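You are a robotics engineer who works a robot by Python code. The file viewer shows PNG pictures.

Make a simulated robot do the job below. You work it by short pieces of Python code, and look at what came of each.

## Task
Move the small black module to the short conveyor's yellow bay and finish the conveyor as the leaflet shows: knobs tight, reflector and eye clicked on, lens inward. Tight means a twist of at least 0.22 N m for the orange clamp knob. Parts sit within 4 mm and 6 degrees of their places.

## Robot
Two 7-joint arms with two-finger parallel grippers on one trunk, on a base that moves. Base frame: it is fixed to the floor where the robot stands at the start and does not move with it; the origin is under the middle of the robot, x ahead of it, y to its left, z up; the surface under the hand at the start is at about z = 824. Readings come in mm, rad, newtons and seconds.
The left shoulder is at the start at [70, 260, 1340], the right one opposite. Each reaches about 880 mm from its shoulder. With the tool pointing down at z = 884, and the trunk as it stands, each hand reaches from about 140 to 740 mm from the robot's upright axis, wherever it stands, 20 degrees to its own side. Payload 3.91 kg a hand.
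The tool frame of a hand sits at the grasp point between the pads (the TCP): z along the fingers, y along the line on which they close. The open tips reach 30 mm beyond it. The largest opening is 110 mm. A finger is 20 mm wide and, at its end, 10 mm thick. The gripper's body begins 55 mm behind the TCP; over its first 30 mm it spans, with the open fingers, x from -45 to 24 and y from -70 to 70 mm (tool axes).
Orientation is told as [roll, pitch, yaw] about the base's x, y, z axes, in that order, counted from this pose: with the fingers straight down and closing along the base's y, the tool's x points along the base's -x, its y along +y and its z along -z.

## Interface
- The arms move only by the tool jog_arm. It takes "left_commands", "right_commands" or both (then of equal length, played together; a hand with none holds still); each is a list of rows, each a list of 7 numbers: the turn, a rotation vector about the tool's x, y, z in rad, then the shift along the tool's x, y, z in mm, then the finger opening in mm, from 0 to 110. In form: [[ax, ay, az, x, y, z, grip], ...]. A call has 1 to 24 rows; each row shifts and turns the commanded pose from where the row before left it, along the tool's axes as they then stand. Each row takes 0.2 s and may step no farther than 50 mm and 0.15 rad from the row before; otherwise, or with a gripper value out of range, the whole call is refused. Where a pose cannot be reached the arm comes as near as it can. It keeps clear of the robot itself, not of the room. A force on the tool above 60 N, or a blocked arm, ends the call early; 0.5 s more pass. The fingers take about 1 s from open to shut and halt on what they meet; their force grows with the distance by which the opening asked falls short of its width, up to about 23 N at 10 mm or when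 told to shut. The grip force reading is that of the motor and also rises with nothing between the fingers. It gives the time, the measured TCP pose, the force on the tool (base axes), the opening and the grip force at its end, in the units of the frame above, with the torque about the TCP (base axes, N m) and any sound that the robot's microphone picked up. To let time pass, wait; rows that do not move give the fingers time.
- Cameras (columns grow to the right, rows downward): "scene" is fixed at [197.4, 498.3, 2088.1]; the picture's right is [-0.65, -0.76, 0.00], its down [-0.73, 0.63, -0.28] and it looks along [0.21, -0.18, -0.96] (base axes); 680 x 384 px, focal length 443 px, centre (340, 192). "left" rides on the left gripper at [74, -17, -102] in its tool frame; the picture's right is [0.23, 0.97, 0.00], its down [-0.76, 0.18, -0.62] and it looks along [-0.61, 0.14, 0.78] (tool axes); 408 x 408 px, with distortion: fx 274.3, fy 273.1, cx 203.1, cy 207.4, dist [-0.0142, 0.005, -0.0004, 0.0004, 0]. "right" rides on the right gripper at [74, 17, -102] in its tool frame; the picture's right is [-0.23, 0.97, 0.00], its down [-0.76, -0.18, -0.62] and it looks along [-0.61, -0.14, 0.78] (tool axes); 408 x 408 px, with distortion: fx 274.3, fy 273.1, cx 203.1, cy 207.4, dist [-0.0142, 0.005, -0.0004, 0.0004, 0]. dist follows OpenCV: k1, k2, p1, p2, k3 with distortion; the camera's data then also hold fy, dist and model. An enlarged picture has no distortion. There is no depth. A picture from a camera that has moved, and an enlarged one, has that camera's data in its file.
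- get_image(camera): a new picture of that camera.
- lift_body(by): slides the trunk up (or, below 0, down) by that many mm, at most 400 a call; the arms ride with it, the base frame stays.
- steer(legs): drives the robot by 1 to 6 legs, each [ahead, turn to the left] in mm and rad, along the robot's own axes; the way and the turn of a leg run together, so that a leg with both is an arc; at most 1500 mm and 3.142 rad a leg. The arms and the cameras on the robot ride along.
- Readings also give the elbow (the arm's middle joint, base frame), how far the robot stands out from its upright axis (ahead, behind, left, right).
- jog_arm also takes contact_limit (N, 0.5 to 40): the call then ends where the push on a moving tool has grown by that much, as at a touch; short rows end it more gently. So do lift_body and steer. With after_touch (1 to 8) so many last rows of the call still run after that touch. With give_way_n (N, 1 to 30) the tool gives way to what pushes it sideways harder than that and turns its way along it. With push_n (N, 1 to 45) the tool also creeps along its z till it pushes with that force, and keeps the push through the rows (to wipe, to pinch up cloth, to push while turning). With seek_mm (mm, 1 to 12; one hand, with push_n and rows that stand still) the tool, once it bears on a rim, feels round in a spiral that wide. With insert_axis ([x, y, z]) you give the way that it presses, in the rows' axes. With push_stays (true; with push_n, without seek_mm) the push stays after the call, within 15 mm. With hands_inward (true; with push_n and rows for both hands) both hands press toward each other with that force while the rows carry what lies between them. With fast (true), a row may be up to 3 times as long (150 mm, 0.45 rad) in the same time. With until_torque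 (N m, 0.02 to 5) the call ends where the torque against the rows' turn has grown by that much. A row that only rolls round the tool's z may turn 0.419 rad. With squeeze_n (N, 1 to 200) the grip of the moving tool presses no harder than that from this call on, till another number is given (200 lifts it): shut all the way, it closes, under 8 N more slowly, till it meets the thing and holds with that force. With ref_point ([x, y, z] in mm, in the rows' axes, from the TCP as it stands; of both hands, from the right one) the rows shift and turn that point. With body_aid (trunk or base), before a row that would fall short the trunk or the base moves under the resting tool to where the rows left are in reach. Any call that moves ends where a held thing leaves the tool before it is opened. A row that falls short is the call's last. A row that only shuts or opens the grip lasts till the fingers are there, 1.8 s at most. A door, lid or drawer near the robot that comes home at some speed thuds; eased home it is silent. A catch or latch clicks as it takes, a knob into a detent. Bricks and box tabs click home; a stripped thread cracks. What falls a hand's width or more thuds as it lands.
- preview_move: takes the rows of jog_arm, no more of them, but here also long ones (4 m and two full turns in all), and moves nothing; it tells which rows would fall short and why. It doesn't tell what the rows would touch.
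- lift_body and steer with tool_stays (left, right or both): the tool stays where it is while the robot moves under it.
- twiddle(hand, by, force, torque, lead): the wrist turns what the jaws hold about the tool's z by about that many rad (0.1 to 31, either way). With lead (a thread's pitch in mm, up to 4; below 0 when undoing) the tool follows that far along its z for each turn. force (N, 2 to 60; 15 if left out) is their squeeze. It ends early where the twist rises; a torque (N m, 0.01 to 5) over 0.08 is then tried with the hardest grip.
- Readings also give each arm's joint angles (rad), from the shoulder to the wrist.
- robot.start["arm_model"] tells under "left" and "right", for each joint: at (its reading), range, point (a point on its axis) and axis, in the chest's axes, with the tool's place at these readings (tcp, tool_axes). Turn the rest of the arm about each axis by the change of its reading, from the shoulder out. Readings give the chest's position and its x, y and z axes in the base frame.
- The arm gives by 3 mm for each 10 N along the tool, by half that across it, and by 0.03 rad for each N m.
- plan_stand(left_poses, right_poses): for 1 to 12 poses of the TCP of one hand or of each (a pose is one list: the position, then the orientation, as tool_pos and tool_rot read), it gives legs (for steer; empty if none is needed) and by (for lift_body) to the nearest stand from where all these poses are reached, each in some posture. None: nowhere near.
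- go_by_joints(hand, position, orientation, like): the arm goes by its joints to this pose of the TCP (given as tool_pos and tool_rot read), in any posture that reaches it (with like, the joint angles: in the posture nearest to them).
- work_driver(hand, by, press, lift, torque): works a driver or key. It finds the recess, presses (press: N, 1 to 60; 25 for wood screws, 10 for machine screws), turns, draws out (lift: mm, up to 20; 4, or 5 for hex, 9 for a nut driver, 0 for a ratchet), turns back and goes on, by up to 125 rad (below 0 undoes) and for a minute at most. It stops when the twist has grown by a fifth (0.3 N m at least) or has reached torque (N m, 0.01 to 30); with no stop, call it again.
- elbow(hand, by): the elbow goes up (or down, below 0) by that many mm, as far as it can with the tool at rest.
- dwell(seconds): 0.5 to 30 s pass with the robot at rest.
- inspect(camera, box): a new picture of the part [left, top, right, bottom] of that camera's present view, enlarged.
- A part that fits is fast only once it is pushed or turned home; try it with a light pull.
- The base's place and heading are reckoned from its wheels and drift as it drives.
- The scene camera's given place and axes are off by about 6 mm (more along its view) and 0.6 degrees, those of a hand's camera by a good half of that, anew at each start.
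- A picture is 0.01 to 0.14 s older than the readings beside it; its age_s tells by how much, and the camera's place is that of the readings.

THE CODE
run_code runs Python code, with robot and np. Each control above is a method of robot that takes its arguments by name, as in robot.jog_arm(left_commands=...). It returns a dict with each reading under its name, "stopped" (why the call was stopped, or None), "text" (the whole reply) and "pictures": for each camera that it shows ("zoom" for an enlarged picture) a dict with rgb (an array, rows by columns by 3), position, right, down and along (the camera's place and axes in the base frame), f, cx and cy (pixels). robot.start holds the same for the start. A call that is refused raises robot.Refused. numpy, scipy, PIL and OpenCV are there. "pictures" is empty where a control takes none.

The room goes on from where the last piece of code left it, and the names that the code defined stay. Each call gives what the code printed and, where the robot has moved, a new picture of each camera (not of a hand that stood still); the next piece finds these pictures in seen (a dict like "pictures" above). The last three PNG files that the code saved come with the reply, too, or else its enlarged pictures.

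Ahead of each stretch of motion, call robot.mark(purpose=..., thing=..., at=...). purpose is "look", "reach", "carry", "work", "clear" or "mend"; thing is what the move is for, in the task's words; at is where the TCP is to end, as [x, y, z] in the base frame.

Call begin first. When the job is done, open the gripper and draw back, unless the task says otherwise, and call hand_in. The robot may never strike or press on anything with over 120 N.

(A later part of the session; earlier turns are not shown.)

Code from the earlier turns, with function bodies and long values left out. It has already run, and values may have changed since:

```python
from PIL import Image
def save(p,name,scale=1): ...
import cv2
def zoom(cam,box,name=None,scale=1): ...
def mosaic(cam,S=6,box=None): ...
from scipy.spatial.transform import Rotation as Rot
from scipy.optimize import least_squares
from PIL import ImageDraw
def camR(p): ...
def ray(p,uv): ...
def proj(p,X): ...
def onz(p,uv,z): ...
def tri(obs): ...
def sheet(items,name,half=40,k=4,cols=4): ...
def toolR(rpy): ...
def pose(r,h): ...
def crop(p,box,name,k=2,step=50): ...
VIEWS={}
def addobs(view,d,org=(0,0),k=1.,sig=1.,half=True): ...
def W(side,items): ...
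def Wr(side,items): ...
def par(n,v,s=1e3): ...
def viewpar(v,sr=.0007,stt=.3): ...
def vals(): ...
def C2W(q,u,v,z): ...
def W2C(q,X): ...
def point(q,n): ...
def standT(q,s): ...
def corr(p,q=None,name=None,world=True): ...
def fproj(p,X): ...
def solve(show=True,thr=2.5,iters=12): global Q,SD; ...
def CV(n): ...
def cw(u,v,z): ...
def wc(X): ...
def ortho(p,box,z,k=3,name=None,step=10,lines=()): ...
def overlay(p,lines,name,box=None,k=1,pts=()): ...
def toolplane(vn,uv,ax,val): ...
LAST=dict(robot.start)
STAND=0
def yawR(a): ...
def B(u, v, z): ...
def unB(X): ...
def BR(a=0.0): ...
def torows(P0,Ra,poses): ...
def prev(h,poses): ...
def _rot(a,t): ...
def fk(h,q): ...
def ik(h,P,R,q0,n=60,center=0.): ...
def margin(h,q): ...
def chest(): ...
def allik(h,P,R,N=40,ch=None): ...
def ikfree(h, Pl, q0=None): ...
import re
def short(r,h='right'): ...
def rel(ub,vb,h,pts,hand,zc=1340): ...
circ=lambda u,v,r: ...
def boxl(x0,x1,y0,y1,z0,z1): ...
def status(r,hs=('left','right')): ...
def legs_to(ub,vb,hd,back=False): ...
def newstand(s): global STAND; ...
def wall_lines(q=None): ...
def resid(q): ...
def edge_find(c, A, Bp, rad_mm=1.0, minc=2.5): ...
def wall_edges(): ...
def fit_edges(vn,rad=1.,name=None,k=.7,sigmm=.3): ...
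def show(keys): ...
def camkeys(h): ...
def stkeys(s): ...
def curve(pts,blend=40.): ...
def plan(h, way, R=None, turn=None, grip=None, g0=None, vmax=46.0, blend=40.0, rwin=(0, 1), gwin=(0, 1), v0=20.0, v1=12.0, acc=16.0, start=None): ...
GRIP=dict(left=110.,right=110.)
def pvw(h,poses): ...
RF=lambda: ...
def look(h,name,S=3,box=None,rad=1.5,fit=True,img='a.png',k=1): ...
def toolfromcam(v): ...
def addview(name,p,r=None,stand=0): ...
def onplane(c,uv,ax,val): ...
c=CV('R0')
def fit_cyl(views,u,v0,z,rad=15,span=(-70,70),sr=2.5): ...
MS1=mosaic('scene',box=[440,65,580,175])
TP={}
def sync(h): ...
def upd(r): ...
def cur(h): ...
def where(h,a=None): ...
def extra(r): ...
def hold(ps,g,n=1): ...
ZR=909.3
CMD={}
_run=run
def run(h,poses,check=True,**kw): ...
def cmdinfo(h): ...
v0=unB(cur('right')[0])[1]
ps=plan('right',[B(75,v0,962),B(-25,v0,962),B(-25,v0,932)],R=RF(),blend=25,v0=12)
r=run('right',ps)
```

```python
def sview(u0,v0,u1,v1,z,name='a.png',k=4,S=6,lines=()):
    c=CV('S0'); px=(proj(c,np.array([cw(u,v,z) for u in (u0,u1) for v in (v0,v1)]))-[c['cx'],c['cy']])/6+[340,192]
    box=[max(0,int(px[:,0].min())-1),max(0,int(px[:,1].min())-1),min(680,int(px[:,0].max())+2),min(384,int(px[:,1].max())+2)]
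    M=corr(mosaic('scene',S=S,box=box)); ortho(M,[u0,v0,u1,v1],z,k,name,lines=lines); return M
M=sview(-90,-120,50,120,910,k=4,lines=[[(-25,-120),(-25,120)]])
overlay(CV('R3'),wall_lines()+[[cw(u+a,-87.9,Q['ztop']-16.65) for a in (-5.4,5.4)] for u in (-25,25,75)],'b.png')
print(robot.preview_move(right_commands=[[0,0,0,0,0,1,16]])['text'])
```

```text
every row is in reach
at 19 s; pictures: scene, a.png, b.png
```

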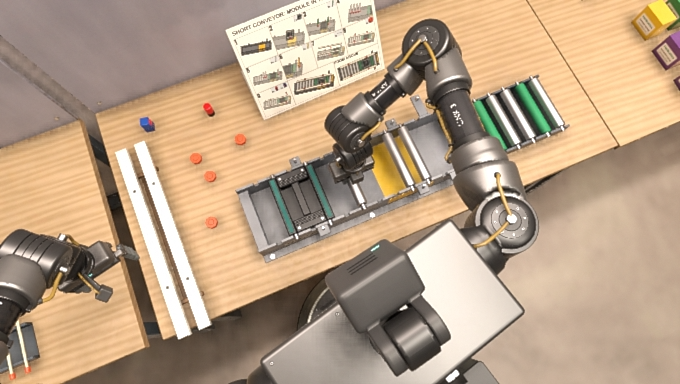

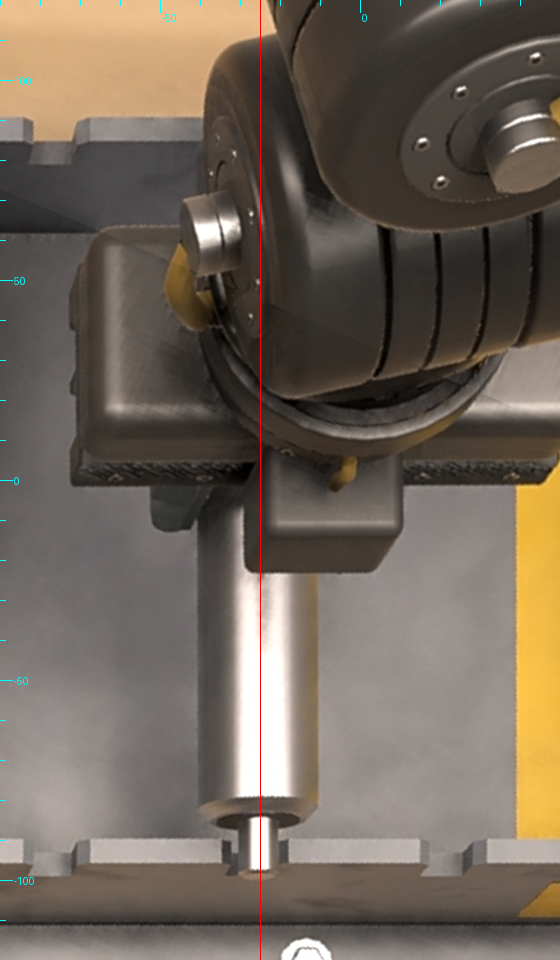

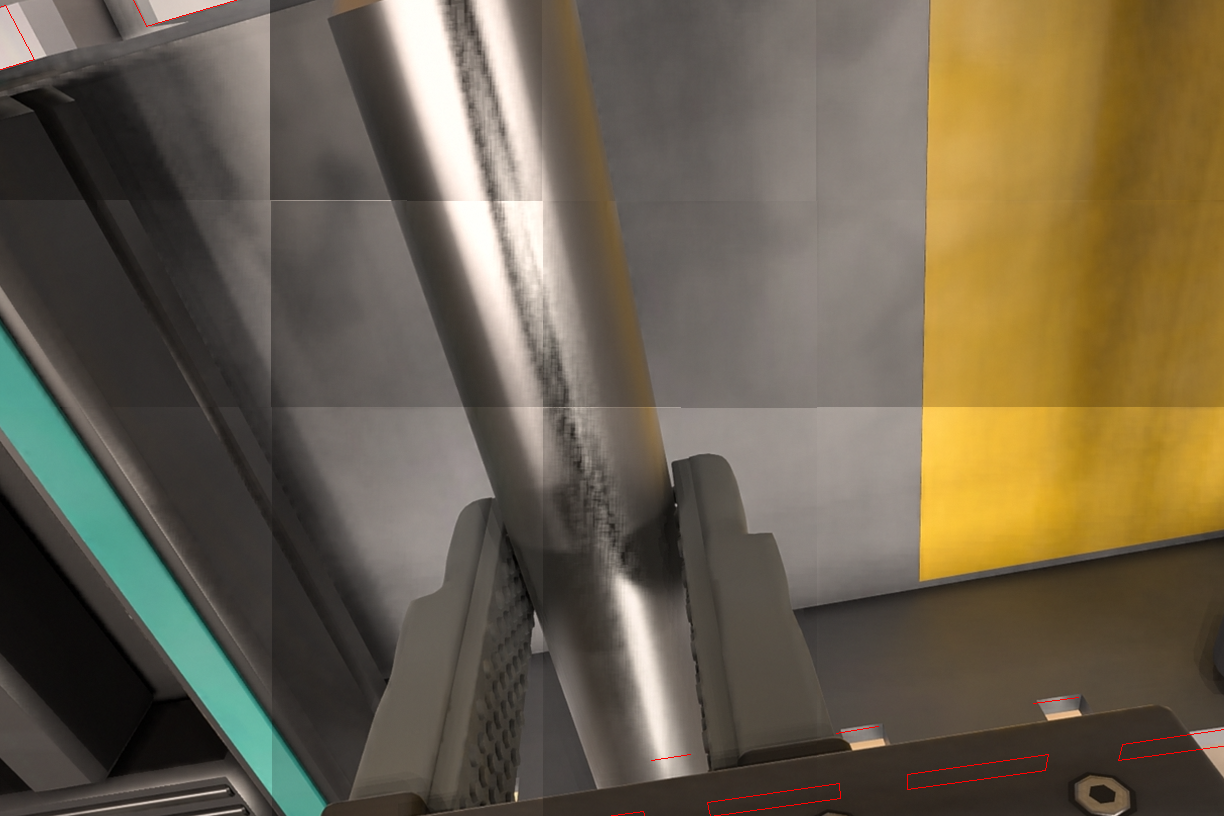

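```python
def line(h,P1,R=None,step=8.,grip=None):
    P0,Ra=cur(h); R=Ra if R is None else R; n=max(1,int(np.ceil(np.linalg.norm(P1-P0)/step))); rv=Rot.from_matrix(R@Ra.T).as_rotvec()
    return [(P0+(P1-P0)*(i+1)/n,Rot.from_rotvec(rv*(i+1)/n).as_matrix()@Ra,GRIP[h] if grip is None else grip) for i in range(n)]
P,R=cur('right'); x=unB(P)
r=run('right',line('right',B(x[0]-.3,x[1]-.3,ZR-.3),step=12),contact_limit=7); where('right'); cmdinfo('right'); extra(r)
```

```text
right t=20.4 uvz [-24.56  -0.22 909.46] read-cam [-0.8  0.2  1.1] yaw -3.1358 lean u -0.0011 v -0.0017 F [-0.1, -2.3, -1.1] T [-0.04, 0.06, 0.14] w 29.2 g 22.9
  meas-cmd [ 0.66  0.72 -0.37] [0.0016, 0.0012, 0.0058]
at 20 s; pictures: scene, right
```

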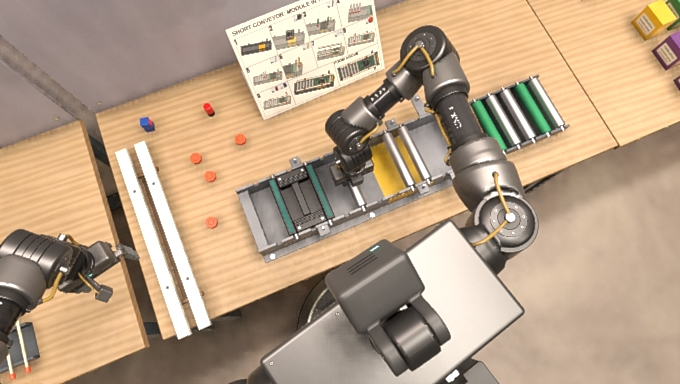

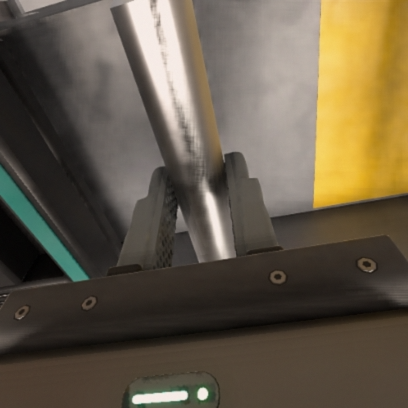

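```python
def release(h,g,thing):
    P,R=cur(h); robot.mark(purpose='clear',thing=thing,at=P.tolist())
    r=run(h,[(P,R,g)],check=False); extra(r); return r
def reach_roller(u,z,thing,v=0.,ztrav=958,g=40.):
    x=unB(cur('right')[0]); robot.mark(purpose='reach',thing=thing,at=B(u,v,z).tolist())
    ps=plan('right',[B(x[0],x[1],ztrav),B(u,v,ztrav),B(u,v,z)],R=RF(),grip=g,blend=22,v0=14,v1=7,gwin=(.3,.6),rwin=(.15,.7))
    r=run('right',hold(ps,16)); where('right'); cmdinfo('right'); extra(r); return r
release('right',39,'steel roller in notch 6')
r=reach_roller(125,ZR,'steel roller in the yellow bay')
M=sview(-130,-120,200,120,888.3,k=4,S=4,lines=[[(-25,-120),(-25,120)]])
```

```text
| left_mean force: [-0.01, -0.41, -0.29]
  | right_mean force: [-0.35, -0.73, -0.76]
right t=23.6 uvz [126.87  -1.39 909.75] read-cam [ 0.9 -0.1  0.5] yaw 3.1391 lean u -0.0011 v 0.0012 F [0.3, 0.0, 0.0] T [0.0, 0.03, 0.02] w 29.4 g 23.4
  meas-cmd [ 1.51 -0.31 -0.36] [0.0037, -0.0012, 0.0008]
at 24 s; pictures: scene, right, a.png
```

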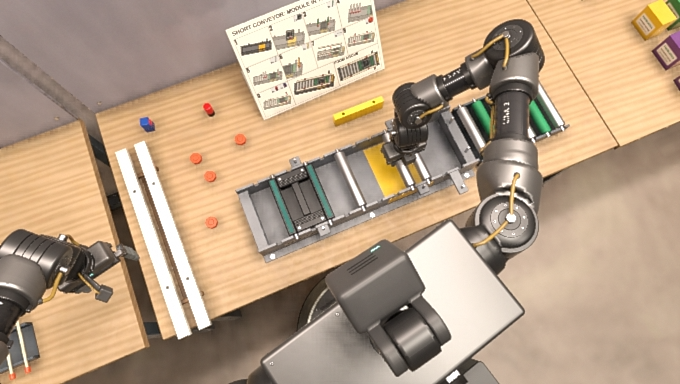

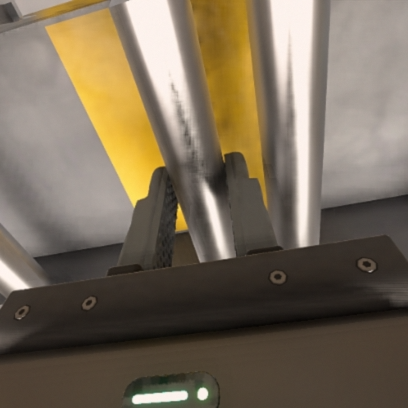

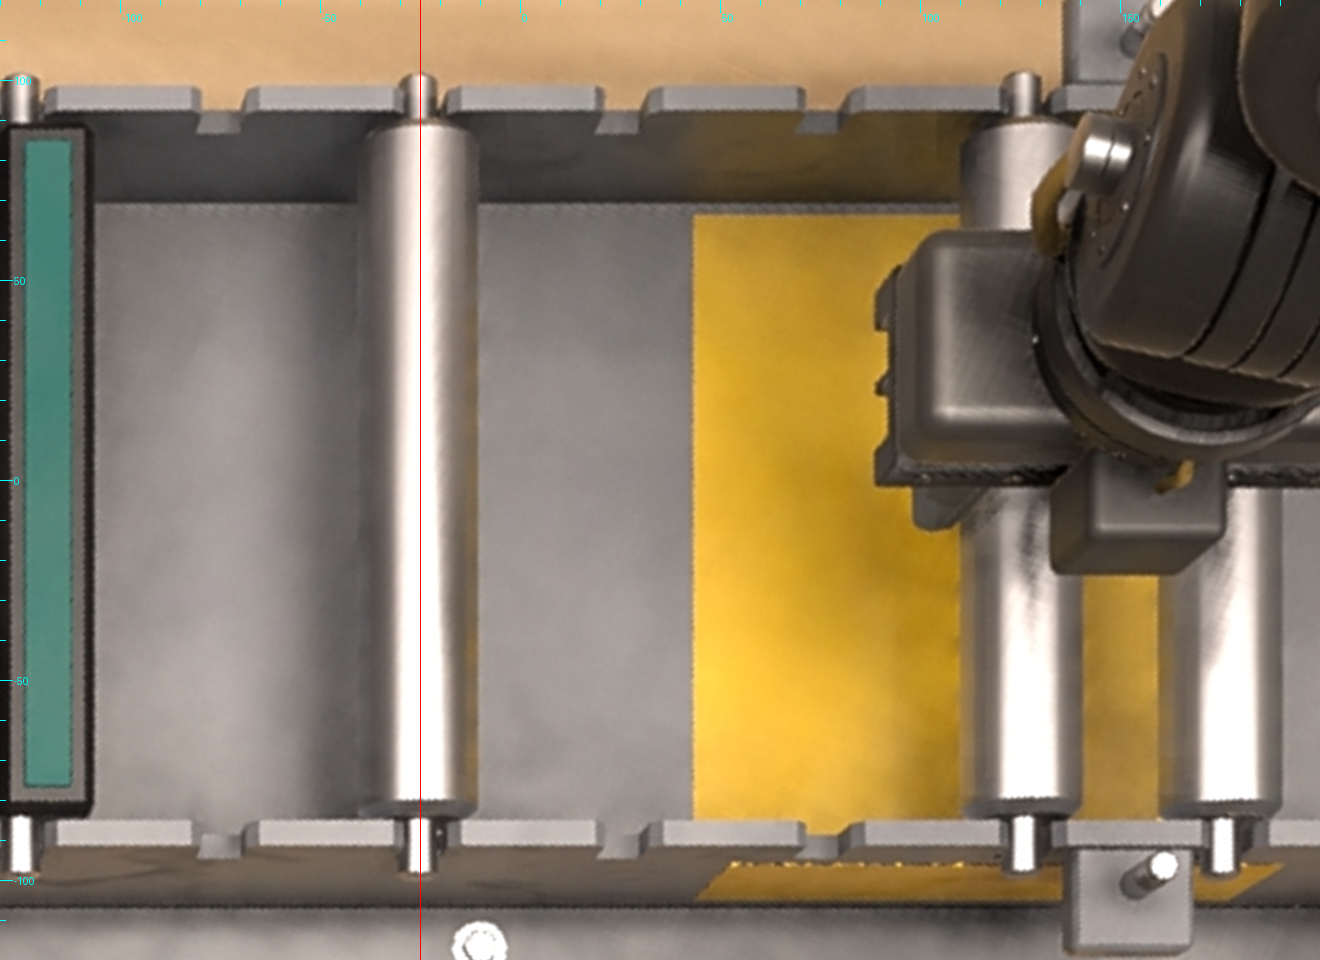

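```python
def meas(h):
    if h not in TP:
        P,R=sync(h); Pr,Rr=pose(LAST,h); TP[h]=((P+Pr)/2,Rot.from_matrix([R,Rr]).mean().as_matrix())
    return TP[h]
EST={}; GAIN=.45
def cur(h): return EST[h] if h in EST else meas(h)
def run(h,poses,check=True,**kw):
    rows=torows(*cur(h),poses); n=len(rows); k=int(np.ceil(n/24)); r=None
    if check:
        pv=pvw(h,poses)
        if 'every row is in reach' not in pv: print('NOT RUN:',pv); raise RuntimeError('reach')
    for i in range(k):
        part=rows[i*n//k:(i+1)*n//k]
        r=upd(robot.jog_arm(**{h+'_commands':part},**kw)); GRIP[h]=part[-1][6]
        if r['stopped']: print('STOPPED',r['stopped']); break
    P,R=meas(h); Pn,Rn=poses[-1][:2]
    if r['stopped'] or np.linalg.norm(P-Pn)>4 or 'push_n' in kw or 'give_way_n' in kw: EST.pop(h,None)
    else:
        g=GAIN if len(poses)>1 else 0.
        EST[h]=(Pn+g*(P-Pn),Rot.from_rotvec(g*Rot.from_matrix(R@Rn.T).as_rotvec()).as_matrix()@Rn)
    return r
def where(h):
    P,R=meas(h); rv=R@BR().T; yaw=np.arctan2(rv[1,0],rv[0,0]); A,b=standT(Q,STAND); zc=wc(cw(0,0,0)+A@R[:,2])
    print(f"{h} t={LAST['time_s']} uvz",unB(P).round(2),'yaw %.4f lean u %.4f v %.4f'%(yaw,zc[0],zc[1]),'F',LAST[h+'_force'],'T',LAST[h+'_ft_torque'],'w',LAST[h+'_gripper_width'],'g',LAST[h+'_grip_force'],'q',np.round(LAST[h+'_joint angles'],2).tolist())
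    return unB(P)
TP.clear()
UB=.7
def carry_roller(u,thing,zs=ZR,ztrav=962,dv=0.,zover=931):
    x=unB(meas('right')[0]); v=x[1]+dv; robot.mark(purpose='carry',thing=thing,at=B(u,v,zs).tolist())
    x=unB(cur('right')[0])
    ps=plan('right',[B(x[0],x[1],ztrav),B(u+UB,v,ztrav),B(u+UB,v,zover+.5)],R=RF(),blend=22,v0=12,v1=9,rwin=(.15,.8))
    r=run('right',ps); y=where('right'); extra(r)
    if r['stopped'] or abs(y[0]-u-UB)>2.2 or abs(y[1]-v)>2.2 or abs(LAST['right_gripper_width']-29.3)>1.5: print('CHECK before lowering'); return False
    r=run('right',line('right',B(u+UB,v,zs-.2),R=RF(),step=12),check=False,contact_limit=7); y=where('right'); extra(r)
    return abs(y[2]-zs)<1.8
x=where('right')
ok=carry_roller(-75,'steel roller from the yellow bay to notch 5',zs=x[2]); print(ok)
```

```text
right t=23.6 uvz [126.77  -0.94 909.98] yaw 3.1387 lean u -0.0006 v -0.0004 F [0.3, 0.0, 0.0] T [0.0, 0.03, 0.02] w 29.4 g 23.4 q [1.48, 0.9, -2.16, 2.13, -1.01, -0.38, -0.2]
right t=25.7 uvz [-75.37  -0.68 929.3 ] yaw 3.1383 lean u -0.0022 v -0.0012 F [1.3, -0.1, -1.2] T [0.03, 0.02, -0.02] w 29.4 g 23.4 q [1.5, 0.32, -2.06, 1.98, -1.12, -0.26, 0.28]
right t=26.9 uvz [-74.43  -0.7  910.16] yaw -3.1408 lean u 0.0007 v -0.0011 F [-0.4, -2.7, -0.4] T [-0.02, 0.0, -0.16] w 29.4 g 23.4 q [1.45, 0.32, -2.07, 1.94, -1.1, -0.29, 0.24]
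True
at 27 s; pictures: scene, right
```

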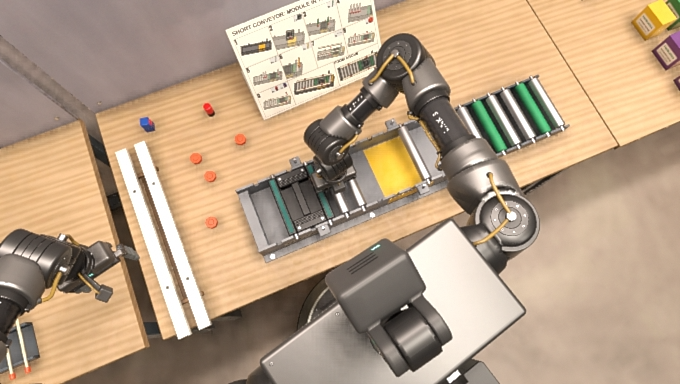

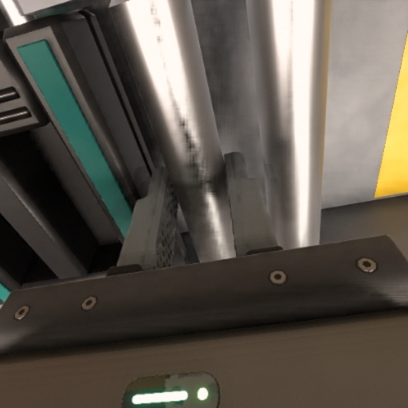

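```python
UB=1.4
release('right',37,'steel roller in notch 5')
r=reach_roller(175+UB,ZR,'steel roller in the yellow bay')
x=unB(meas('right')[0])
if not r['stopped'] and abs(LAST['right_gripper_width']-29.3)<1:
    ok=carry_roller(-275,'steel roller from the yellow bay to notch 1',zs=x[2],ztrav=965); print(ok)
```

```text
| left_mean force: [0.01, 0.06, -0.22]
  | right_mean force: [-0.59, -0.72, -0.22]
right t=30.5 uvz [177.16   0.52 910.37] yaw -3.1384 lean u 0.0019 v 0.0003 F [-0.9, 0.1, 0.5] T [0.02, 0.01, 0.01] w 29.1 g 23.1 q [1.47, 1.06, -2.15, 2.11, -1.0, -0.37, -0.38]
  meas-cmd [51.37  1.32 -0.32] [0.0022, 0.0004, 0.0047]
right t=33.7 uvz [-275.54    0.33  932.54] yaw -3.1383 lean u 0.0014 v 0.0009 F [0.7, 0.4, -2.0] T [-0.01, 0.03, 0.02] w 29.1 g 23.0 q [1.45, -0.17, -1.96, 1.4, -1.19, -0.05, 0.23]
right t=35.1 uvz [-274.21    0.76  909.68] yaw -3.1388 lean u 0.0008 v 0.0005 F [0.2, -0.2, -2.6] T [0.0, -0.04, 0.01] w 29.1 g 23.3 q [1.41, -0.18, -1.98, 1.35, -1.16, -0.07, 0.2]
True
at 35 s; pictures: scene, right
```

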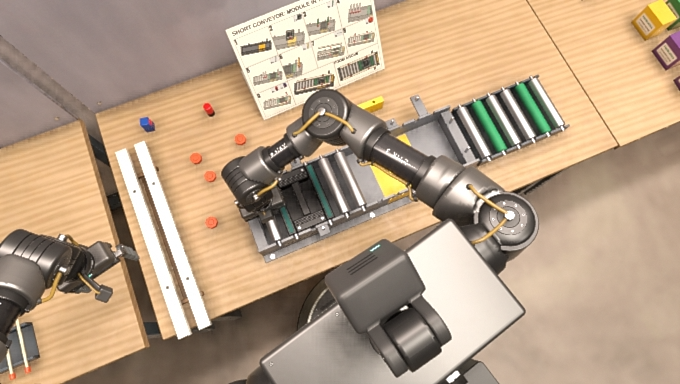

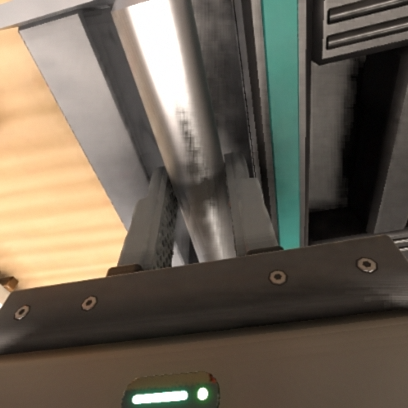

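```python
look('right','R4',fit=False,img=None)
c=CV('R4')
def cbox(u0,u1,v0,v1,z0,z1): return [[cw(*p) for p in L] for L in boxl(u0,u1,v0,v1,z0,z1)]
overlay(c,wall_lines()+cbox(-186,-164,-50,50,869,899),'a.png',k=1.2)
overlay(CV('R3'),wall_lines()+cbox(-186,-164,-50,50,869,899),'b.png',k=1.2)
c=CV('R1')
print('pocket floor',onplane(c,np.array([810,497])/.7,1,50.),'crossbar',onplane(c,np.array([1172,579])/.7,1,87.9),onplane(c,np.array([1232,579])/.7,1,87.9),'floor',onplane(c,np.array([1100,525])/.7,1,87.9))
```

```text
pocket floor [-146.9    50.    870.38] crossbar [-306.39   87.9   876.38] [-332.99   87.9   876.34] floor [-282.23   87.9   831.46]
at 35 s; pictures: a.png, b.png
```

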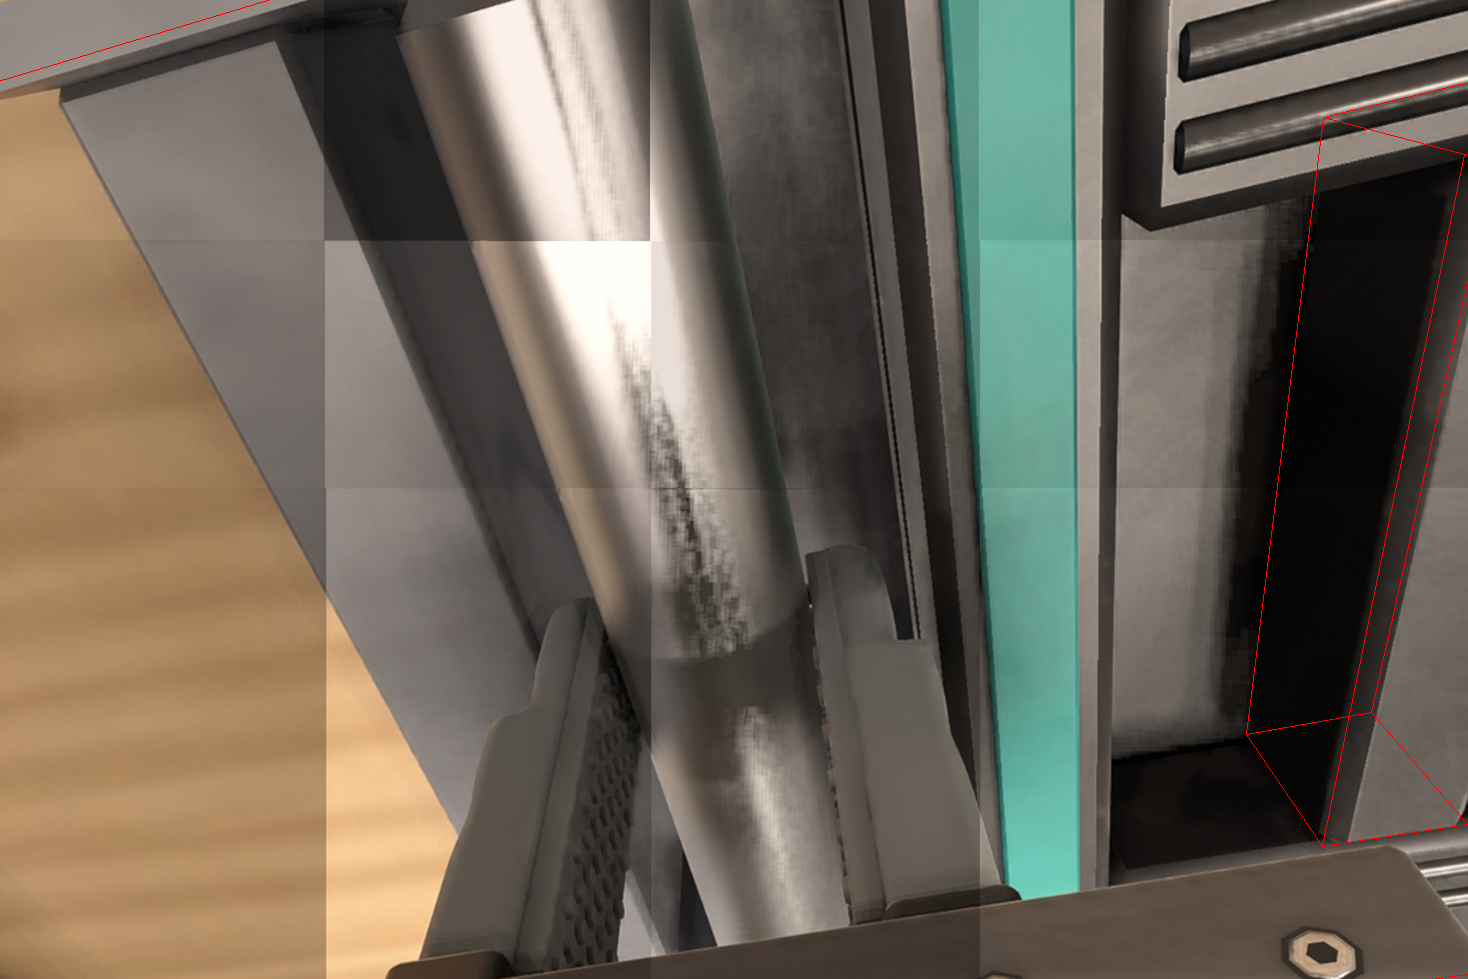

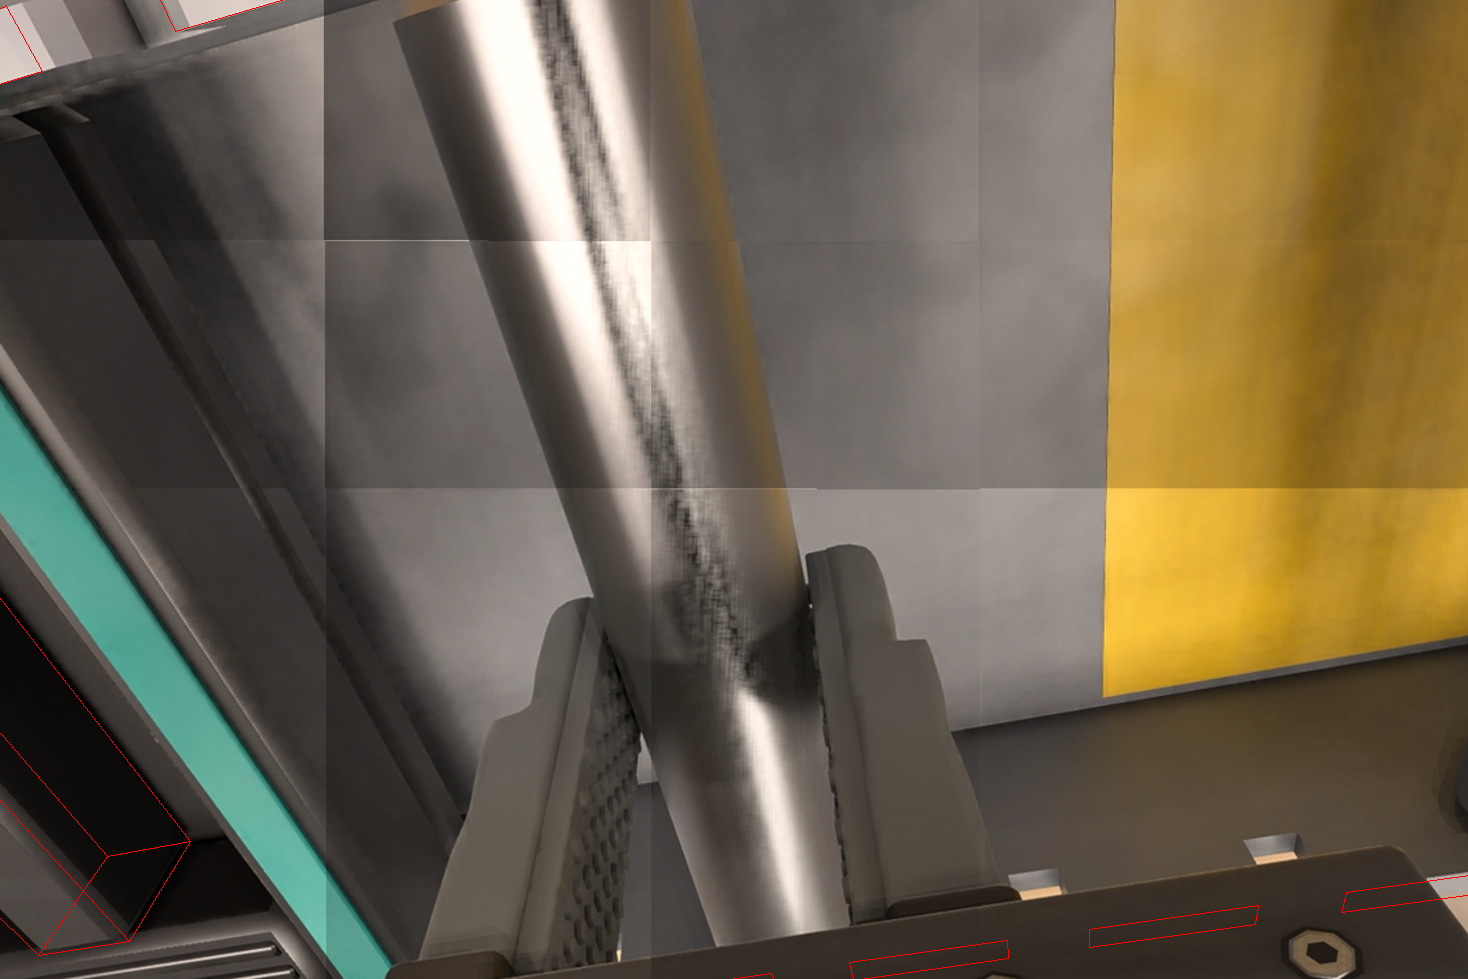

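```python
print([onplane(CV('R3'),np.array(uv)/1.2,0,-107.5).round(1) for uv in [(90,110),(200,360),(300,545),(460,815)]],[onplane(CV('R2'),np.array(uv),0,-107.5).round(1) for uv in [(0,455),(165,700)]])
release('right',35.5,'steel roller in notch 1')
x=unB(cur('right')[0]); ZM=905.5
robot.mark(purpose='reach',thing='small black module',at=B(-175,0,ZM).tolist())
ps=plan('right',[B(x[0],x[1],955),B(-175+1,0,955),B(-175+1,0,ZM)],R=RF(),grip=36,blend=20,v0=14,v1=7,rwin=(.15,.7))
r=run('right',hold(ps,5)); where('right'); extra(r)
```

```text
[array([-107.5,   84.4,  851.9]), array([-107.5,   47.3,  858.9]), array([-107.5,   10.9,  859.2]), array([-107.5,  -68.2,  853.8])] [array([-107.5,   12. ,  855.8]), array([-107.5,  -83.3,  864.6])]
  | left_mean force: [0.11, 0.33, -0.19]
  | right_mean force: [-0.01, -0.19, -0.44]
right t=38.0 uvz [-174.31    1.02  904.5 ] yaw -3.1382 lean u 0.0024 v 0.0008 F [0.0, 0.0, 0.4] T [-0.04, 0.02, -0.04] w 22.2 g 22.9 q [1.42, 0.08, -2.0, 1.7, -1.16, -0.2, 0.26]
at 38 s; pictures: scene, right
```

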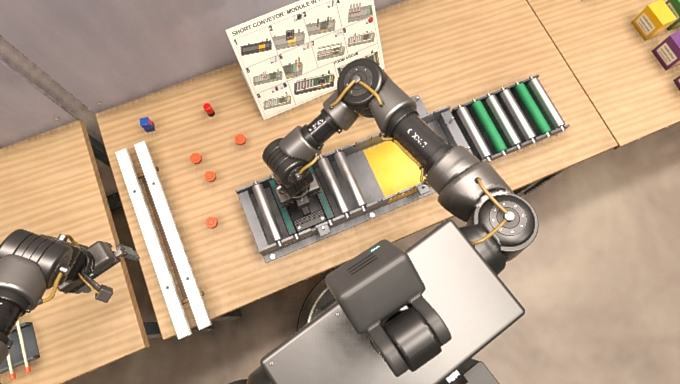

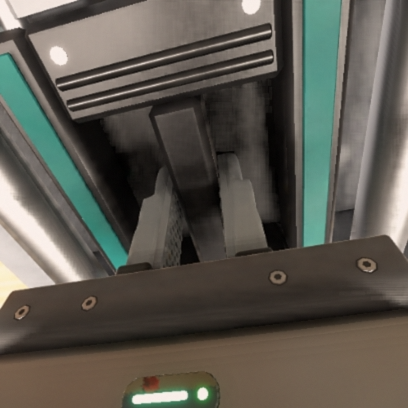

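```python
xm=unB(meas('right')[0]); x=unB(cur('right')[0])
robot.mark(purpose='carry',thing='small black module to the yellow bay',at=B(125,0,xm[2]).tolist())
ps=plan('right',[B(x[0],x[1],986),B(126.3,xm[1],986),B(126.3,xm[1],955)],R=RF(),blend=22,v0=8,v1=8,acc=11,vmax=40,rwin=(.25,.8))
r=run('right',ps); where('right'); extra(r)
M=sview(30,-120,220,120,888.3+50,k=4,S=4,lines=[[(75,-120),(75,120)],[(175,-120),(175,120)]])
```

```text
right t=41.8 uvz [126.57  -1.61 955.52] yaw 3.1367 lean u -0.0011 v -0.0007 F [-0.8, 0.2, -11.2] T [0.02, 0.03, 0.0] w 22.2 g 23.5 q [1.54, 0.94, -2.07, 2.23, -1.15, -0.33, -0.11]
at 42 s; pictures: scene, right, a.png
```

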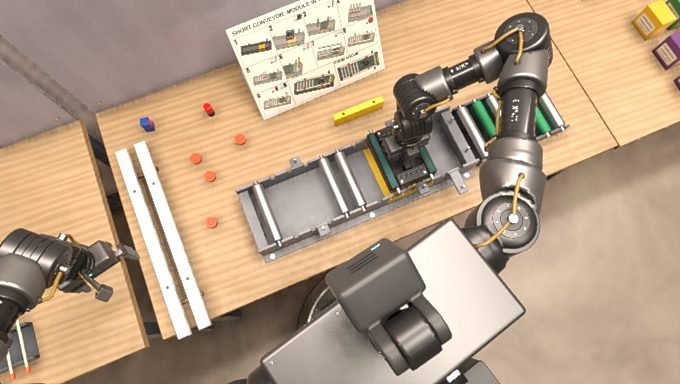

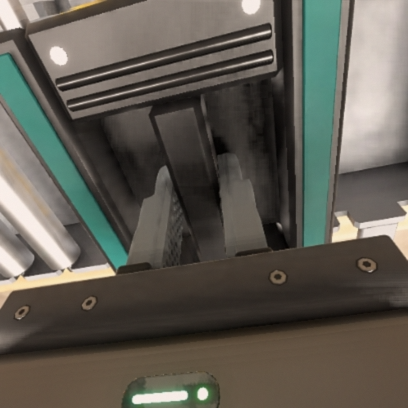

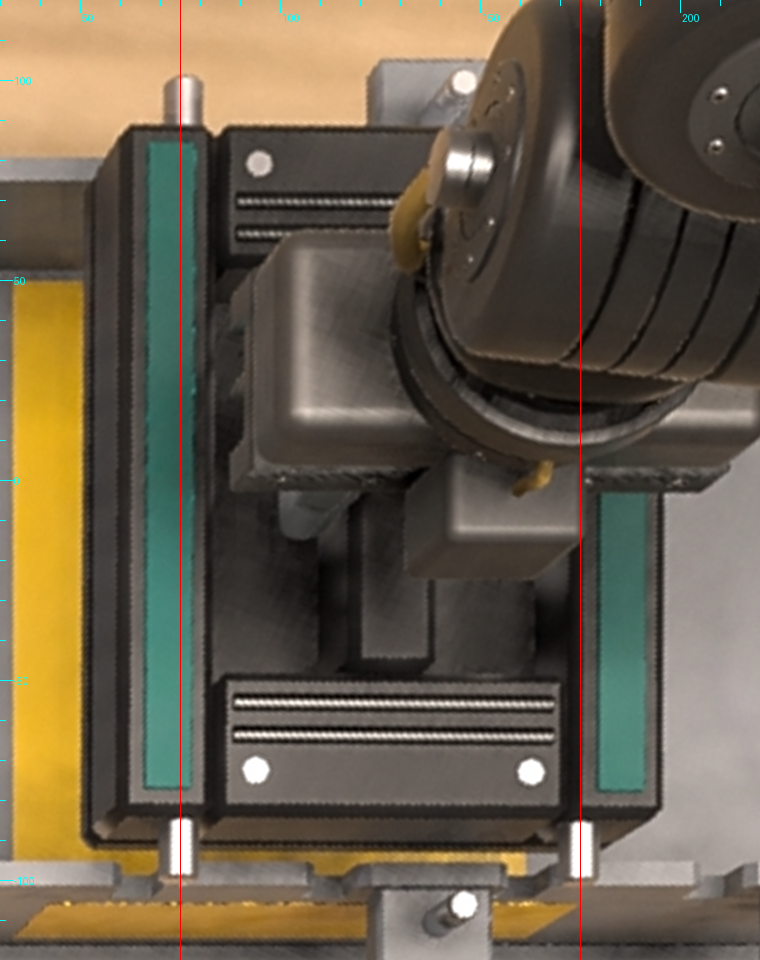

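```python
EST.pop('right')
P,R=cur('right')
ps=line('right',B(126.4,-.2,945),R=RF(),step=12); ps+=[(B(126.4,-.2,z),RF(),GRIP['right']) for z in (935,925,915,xm[2]-.3)]
r=run('right',ps,contact_limit=12); where('right'); extra(r)
```

```text
right t=44.3 uvz [126.28   1.06 905.72] yaw -3.1379 lean u 0.0008 v -0.0015 F [0.9, -0.3, -8.2] T [0.02, 0.27, -0.03] w 22.2 g 23.0 q [1.41, 0.92, -2.08, 2.11, -1.05, -0.4, -0.23]
at 44 s; pictures: scene, right
```

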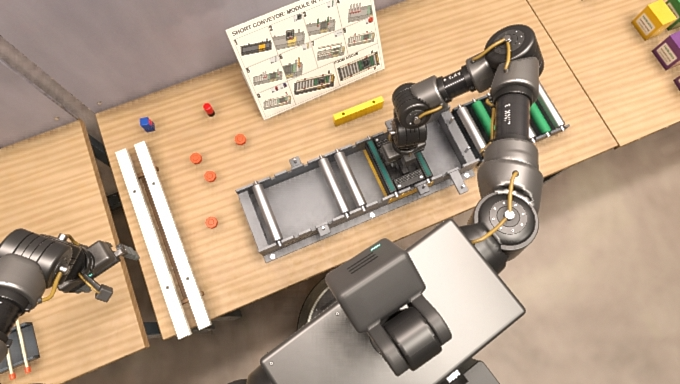

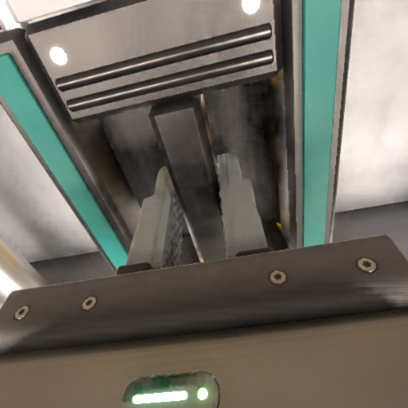

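```python
P,R=cur('right')
r=run('right',[(P+[0,0,-2.7],R,GRIP['right'])],check=False); where('right'); extra(r)
```

```text
right t=44.8 uvz [126.4    1.01 905.69] yaw -3.1394 lean u 0.0007 v -0.0017 F [2.0, -2.9, -1.0] T [0.3, -0.11, 0.01] w 22.2 g 22.8 q [1.41, 0.92, -2.07, 2.1, -1.05, -0.39, -0.24]
at 45 s; pictures: scene
```

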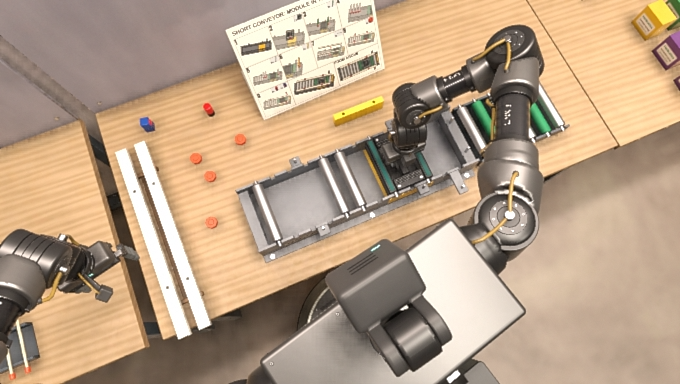

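```python
release('right',36,'small black module')
EST.pop('right',None)
ZK=873.2; UK=380.3
x=unB(cur('right')[0])
robot.mark(purpose='reach',thing='green roller in the rack',at=B(UK+50,0,ZK).tolist())
ps=plan('right',[B(x[0],x[1],968),B(UK+50+UB,0,968),B(UK+50+UB,0,935)],R=RF(),grip=40,blend=24,v0=14,v1=10,rwin=(.15,.7),gwin=(.3,.7))
r=run('right',ps); where('right'); extra(r)
look('right','R5',fit=False,img=None); c=CV('R5')
for i in range(4): print('rack',i,fit_cyl([c],UK+50*i,0,852.2,span=(-60,60)))
ortho(c,[280,-130,560,130],852.2,4,'a.png',lines=[[(UK+50*i,-130),(UK+50*i,130)] for i in range(4)]+[[(280,v),(560,v)] for v in (-100,100)])
M=sview(-340,-120,340,120,888.3,'b.png',k=2.2,S=3)
```

```text
| left_mean force: [-0.22, 0.27, 0.03]
  | right_mean force: [0.05, 0.03, -1.98]
right t=49.6 uvz [431.26  -0.08 929.52] yaw -3.1390 lean u 0.0039 v 0.0038 F [0.1, 0.0, 0.8] T [0.01, 0.01, 0.01] w 39.7 g 0.2 q [1.44, 1.57, -2.01, 1.68, -1.0, -0.06, -1.25]
rack 0 (array([ 449.97, 1035.44,    0.  ]), 13, np.float64(1.3139356269675773e-10))
rack 1 (array([ 449.97, 1035.44,   -0.  ]), 15, np.float64(0.0))
rack 2 (array([ 449.97, 1035.44,   -0.  ]), 13, np.float64(4.547473508864641e-13))
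rack 3 (array([ 449.97, 1035.44,   -0.  ]), 14, np.float64(1.1368683772161603e-13))
at 50 s; pictures: scene, right, a.png, b.png
```

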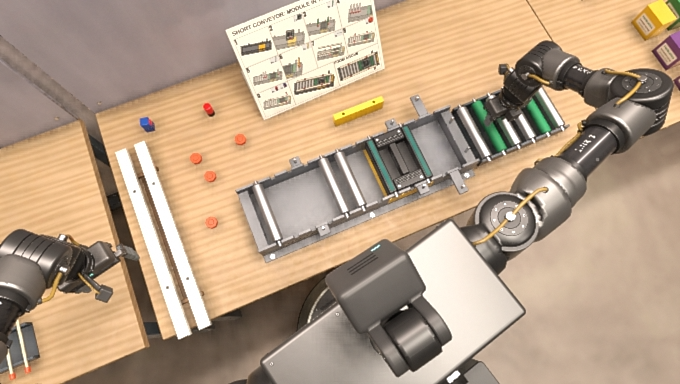

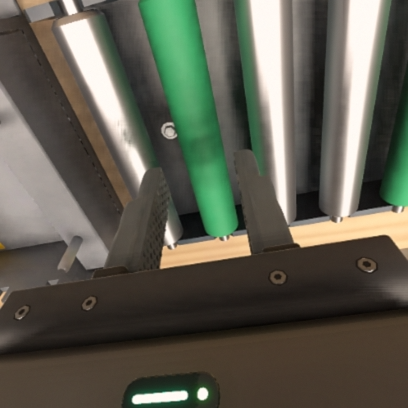

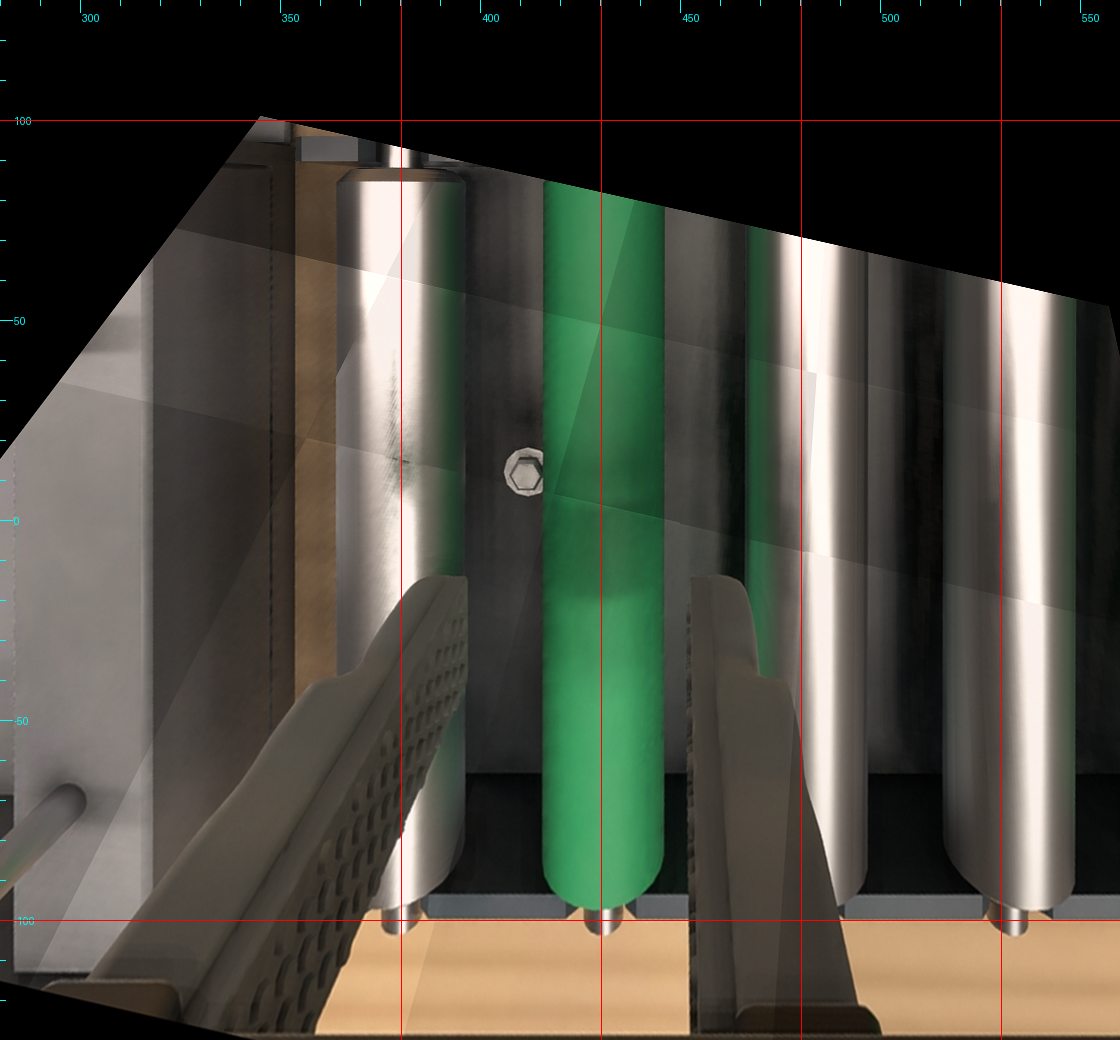

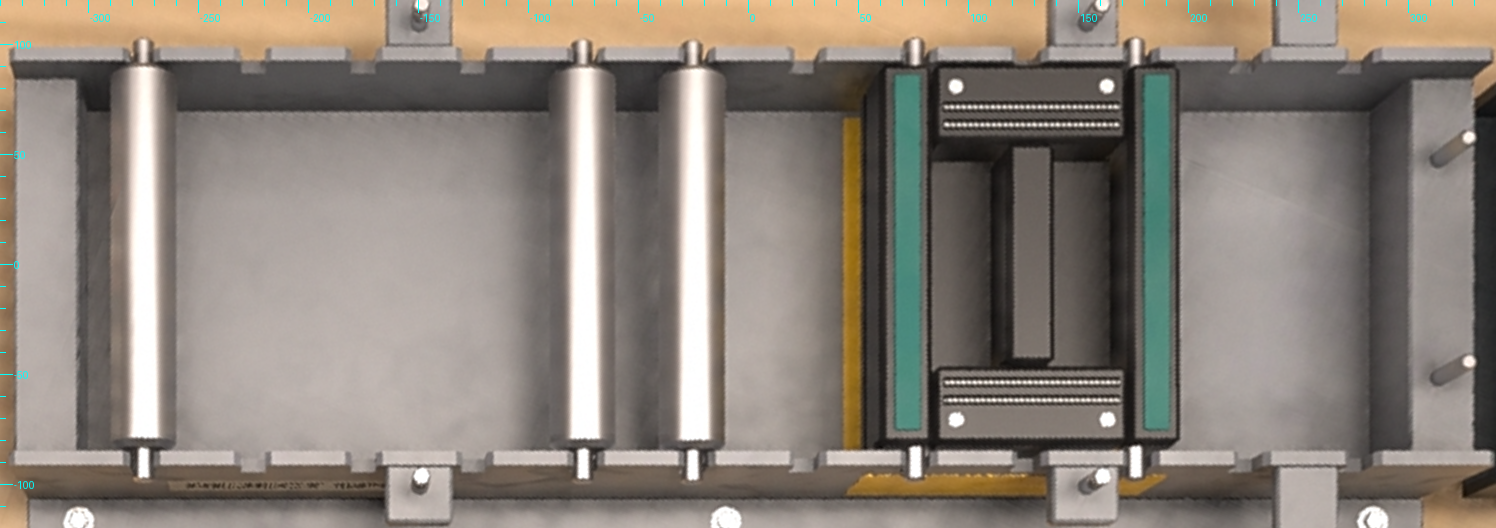

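```python
UK=381.2; ZK=874.5
ps=plan('right',[B(UK+50+.5,1,905),B(UK+50+.5,1,ZK)],R=RF(),rwin=(0,.5),v1=7)
r=run('right',hold(ps,16)); where('right'); extra(r)
def inhand(name='a.png'):
    p=zoom('right',[90,0,226,136]); p['cam']='right'; P,R=toolfromcam(p); c=corr(p,Q,None,False); c['rgb']=np.asarray(p['rgb']).astype(np.uint8)
    return toolortho(c,P,R)
def toolortho(c,P,R,z=21,box=(50,-25,100,25),k=8):
    xx,yy=np.meshgrid(box[2]-np.arange((box[2]-box[0])*k)/k,box[1]+np.arange((box[3]-box[1])*k)/k,indexing='ij')
    X=P+np.stack([xx,yy,np.full_like(xx,z)],-1)@R.T; m=proj(c,X).astype(np.float32)
    im=Image.fromarray(cv2.remap(c['rgb'],m[...,0],m[...,1],cv2.INTER_CUBIC)); d=ImageDraw.Draw(im)
    for x in range(int(box[0]),int(box[2]),5): d.line([0,(box[2]-x)*k,25,(box[2]-x)*k],fill='cyan'); d.text((27,(box[2]-x)*k-5),str(x),fill='cyan')
    for y in (-15,0,15): d.line([(y-box[1])*k,0,(y-box[1])*k,20],fill='red')
    return im
def side(ims,name):
    S=Image.new('RGB',(sum(i.width for i in ims),max(i.height for i in ims))); x=0
    for i in ims: S.paste(i,(x,0)); x+=i.width
    S.save(name)
REFS=[toolortho(corr(VIEWS[n],Q,None,False),*VIEWS[n]['tool']) for n in ('R3','R4')]
side(REFS+[inhand()],'a.png')
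```

```text
right t=51.1 uvz [431.     0.74 873.9 ] yaw 3.1364 lean u -0.0067 v 0.0049 F [-0.2, 0.5, 0.4] T [-0.03, -0.11, 0.0] w 29.4 g 22.9 q [1.29, 1.47, -2.09, 1.57, -0.77, -0.02, -1.24]
at 51 s; pictures: scene, right, a.png
```

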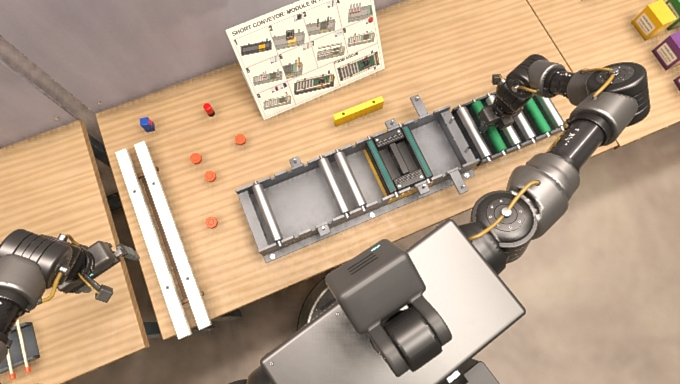

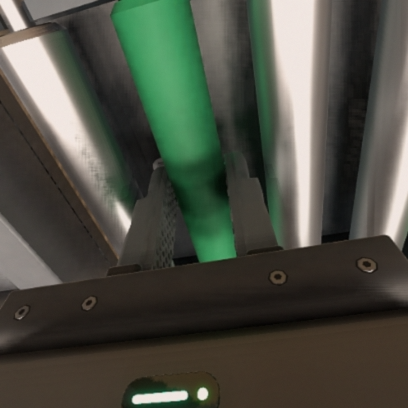

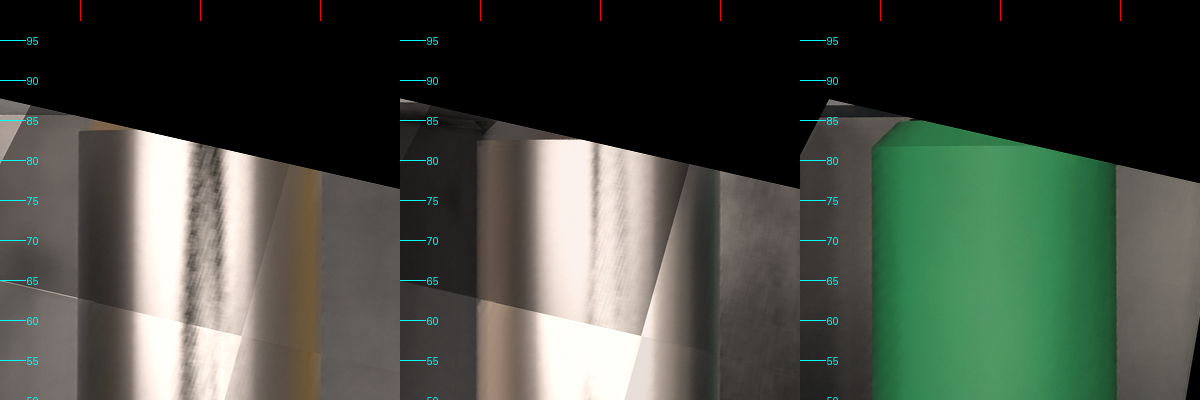

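```python
def carry_roller(u,thing,v,zs=ZR,ztrav=968,zover=932):
    robot.mark(purpose='carry',thing=thing,at=B(u,v,zs).tolist())
    x=unB(cur('right')[0])
    ps=plan('right',[B(x[0],x[1],ztrav),B(u+UB,v,ztrav),B(u+UB,v,zover+.5)],R=RF(),blend=26,v0=10,v1=9,rwin=(.15,.8))
    r=run('right',ps); y=where('right'); extra(r)
    if r['stopped'] or abs(y[0]-u-UB)>2.4 or abs(y[1]-v)>2.4 or abs(LAST['right_gripper_width']-29.3)>1.5: print('CHECK before lowering'); return False
    r=run('right',line('right',B(u+UB,v,zs-.4),R=RF(),step=12.5),check=False,contact_limit=7); y=where('right'); extra(r)
    return abs(y[2]-zs)<2.
ok=carry_roller(25,'green roller to notch 7',1.0,zs=908.5); print(ok)
side(REFS+[inhand()],'a.png')
```

```text
right t=54.3 uvz [ 25.24   2.77 933.43] yaw -3.1396 lean u -0.0015 v 0.0041 F [-0.3, 0.9, -2.3] T [-0.01, -0.02, 0.03] w 29.3 g 22.8 q [1.45, 0.64, -1.99, 2.13, -1.2, -0.34, 0.11]
right t=55.8 uvz [ 26.82   1.7  909.22] yaw 3.1386 lean u -0.0019 v 0.0037 F [0.4, -1.0, -0.4] T [-0.05, -0.21, -0.15] w 29.3 g 23.5 q [1.39, 0.64, -2.0, 2.08, -1.16, -0.38, 0.05]
True
at 56 s; pictures: scene, right, a.png
```

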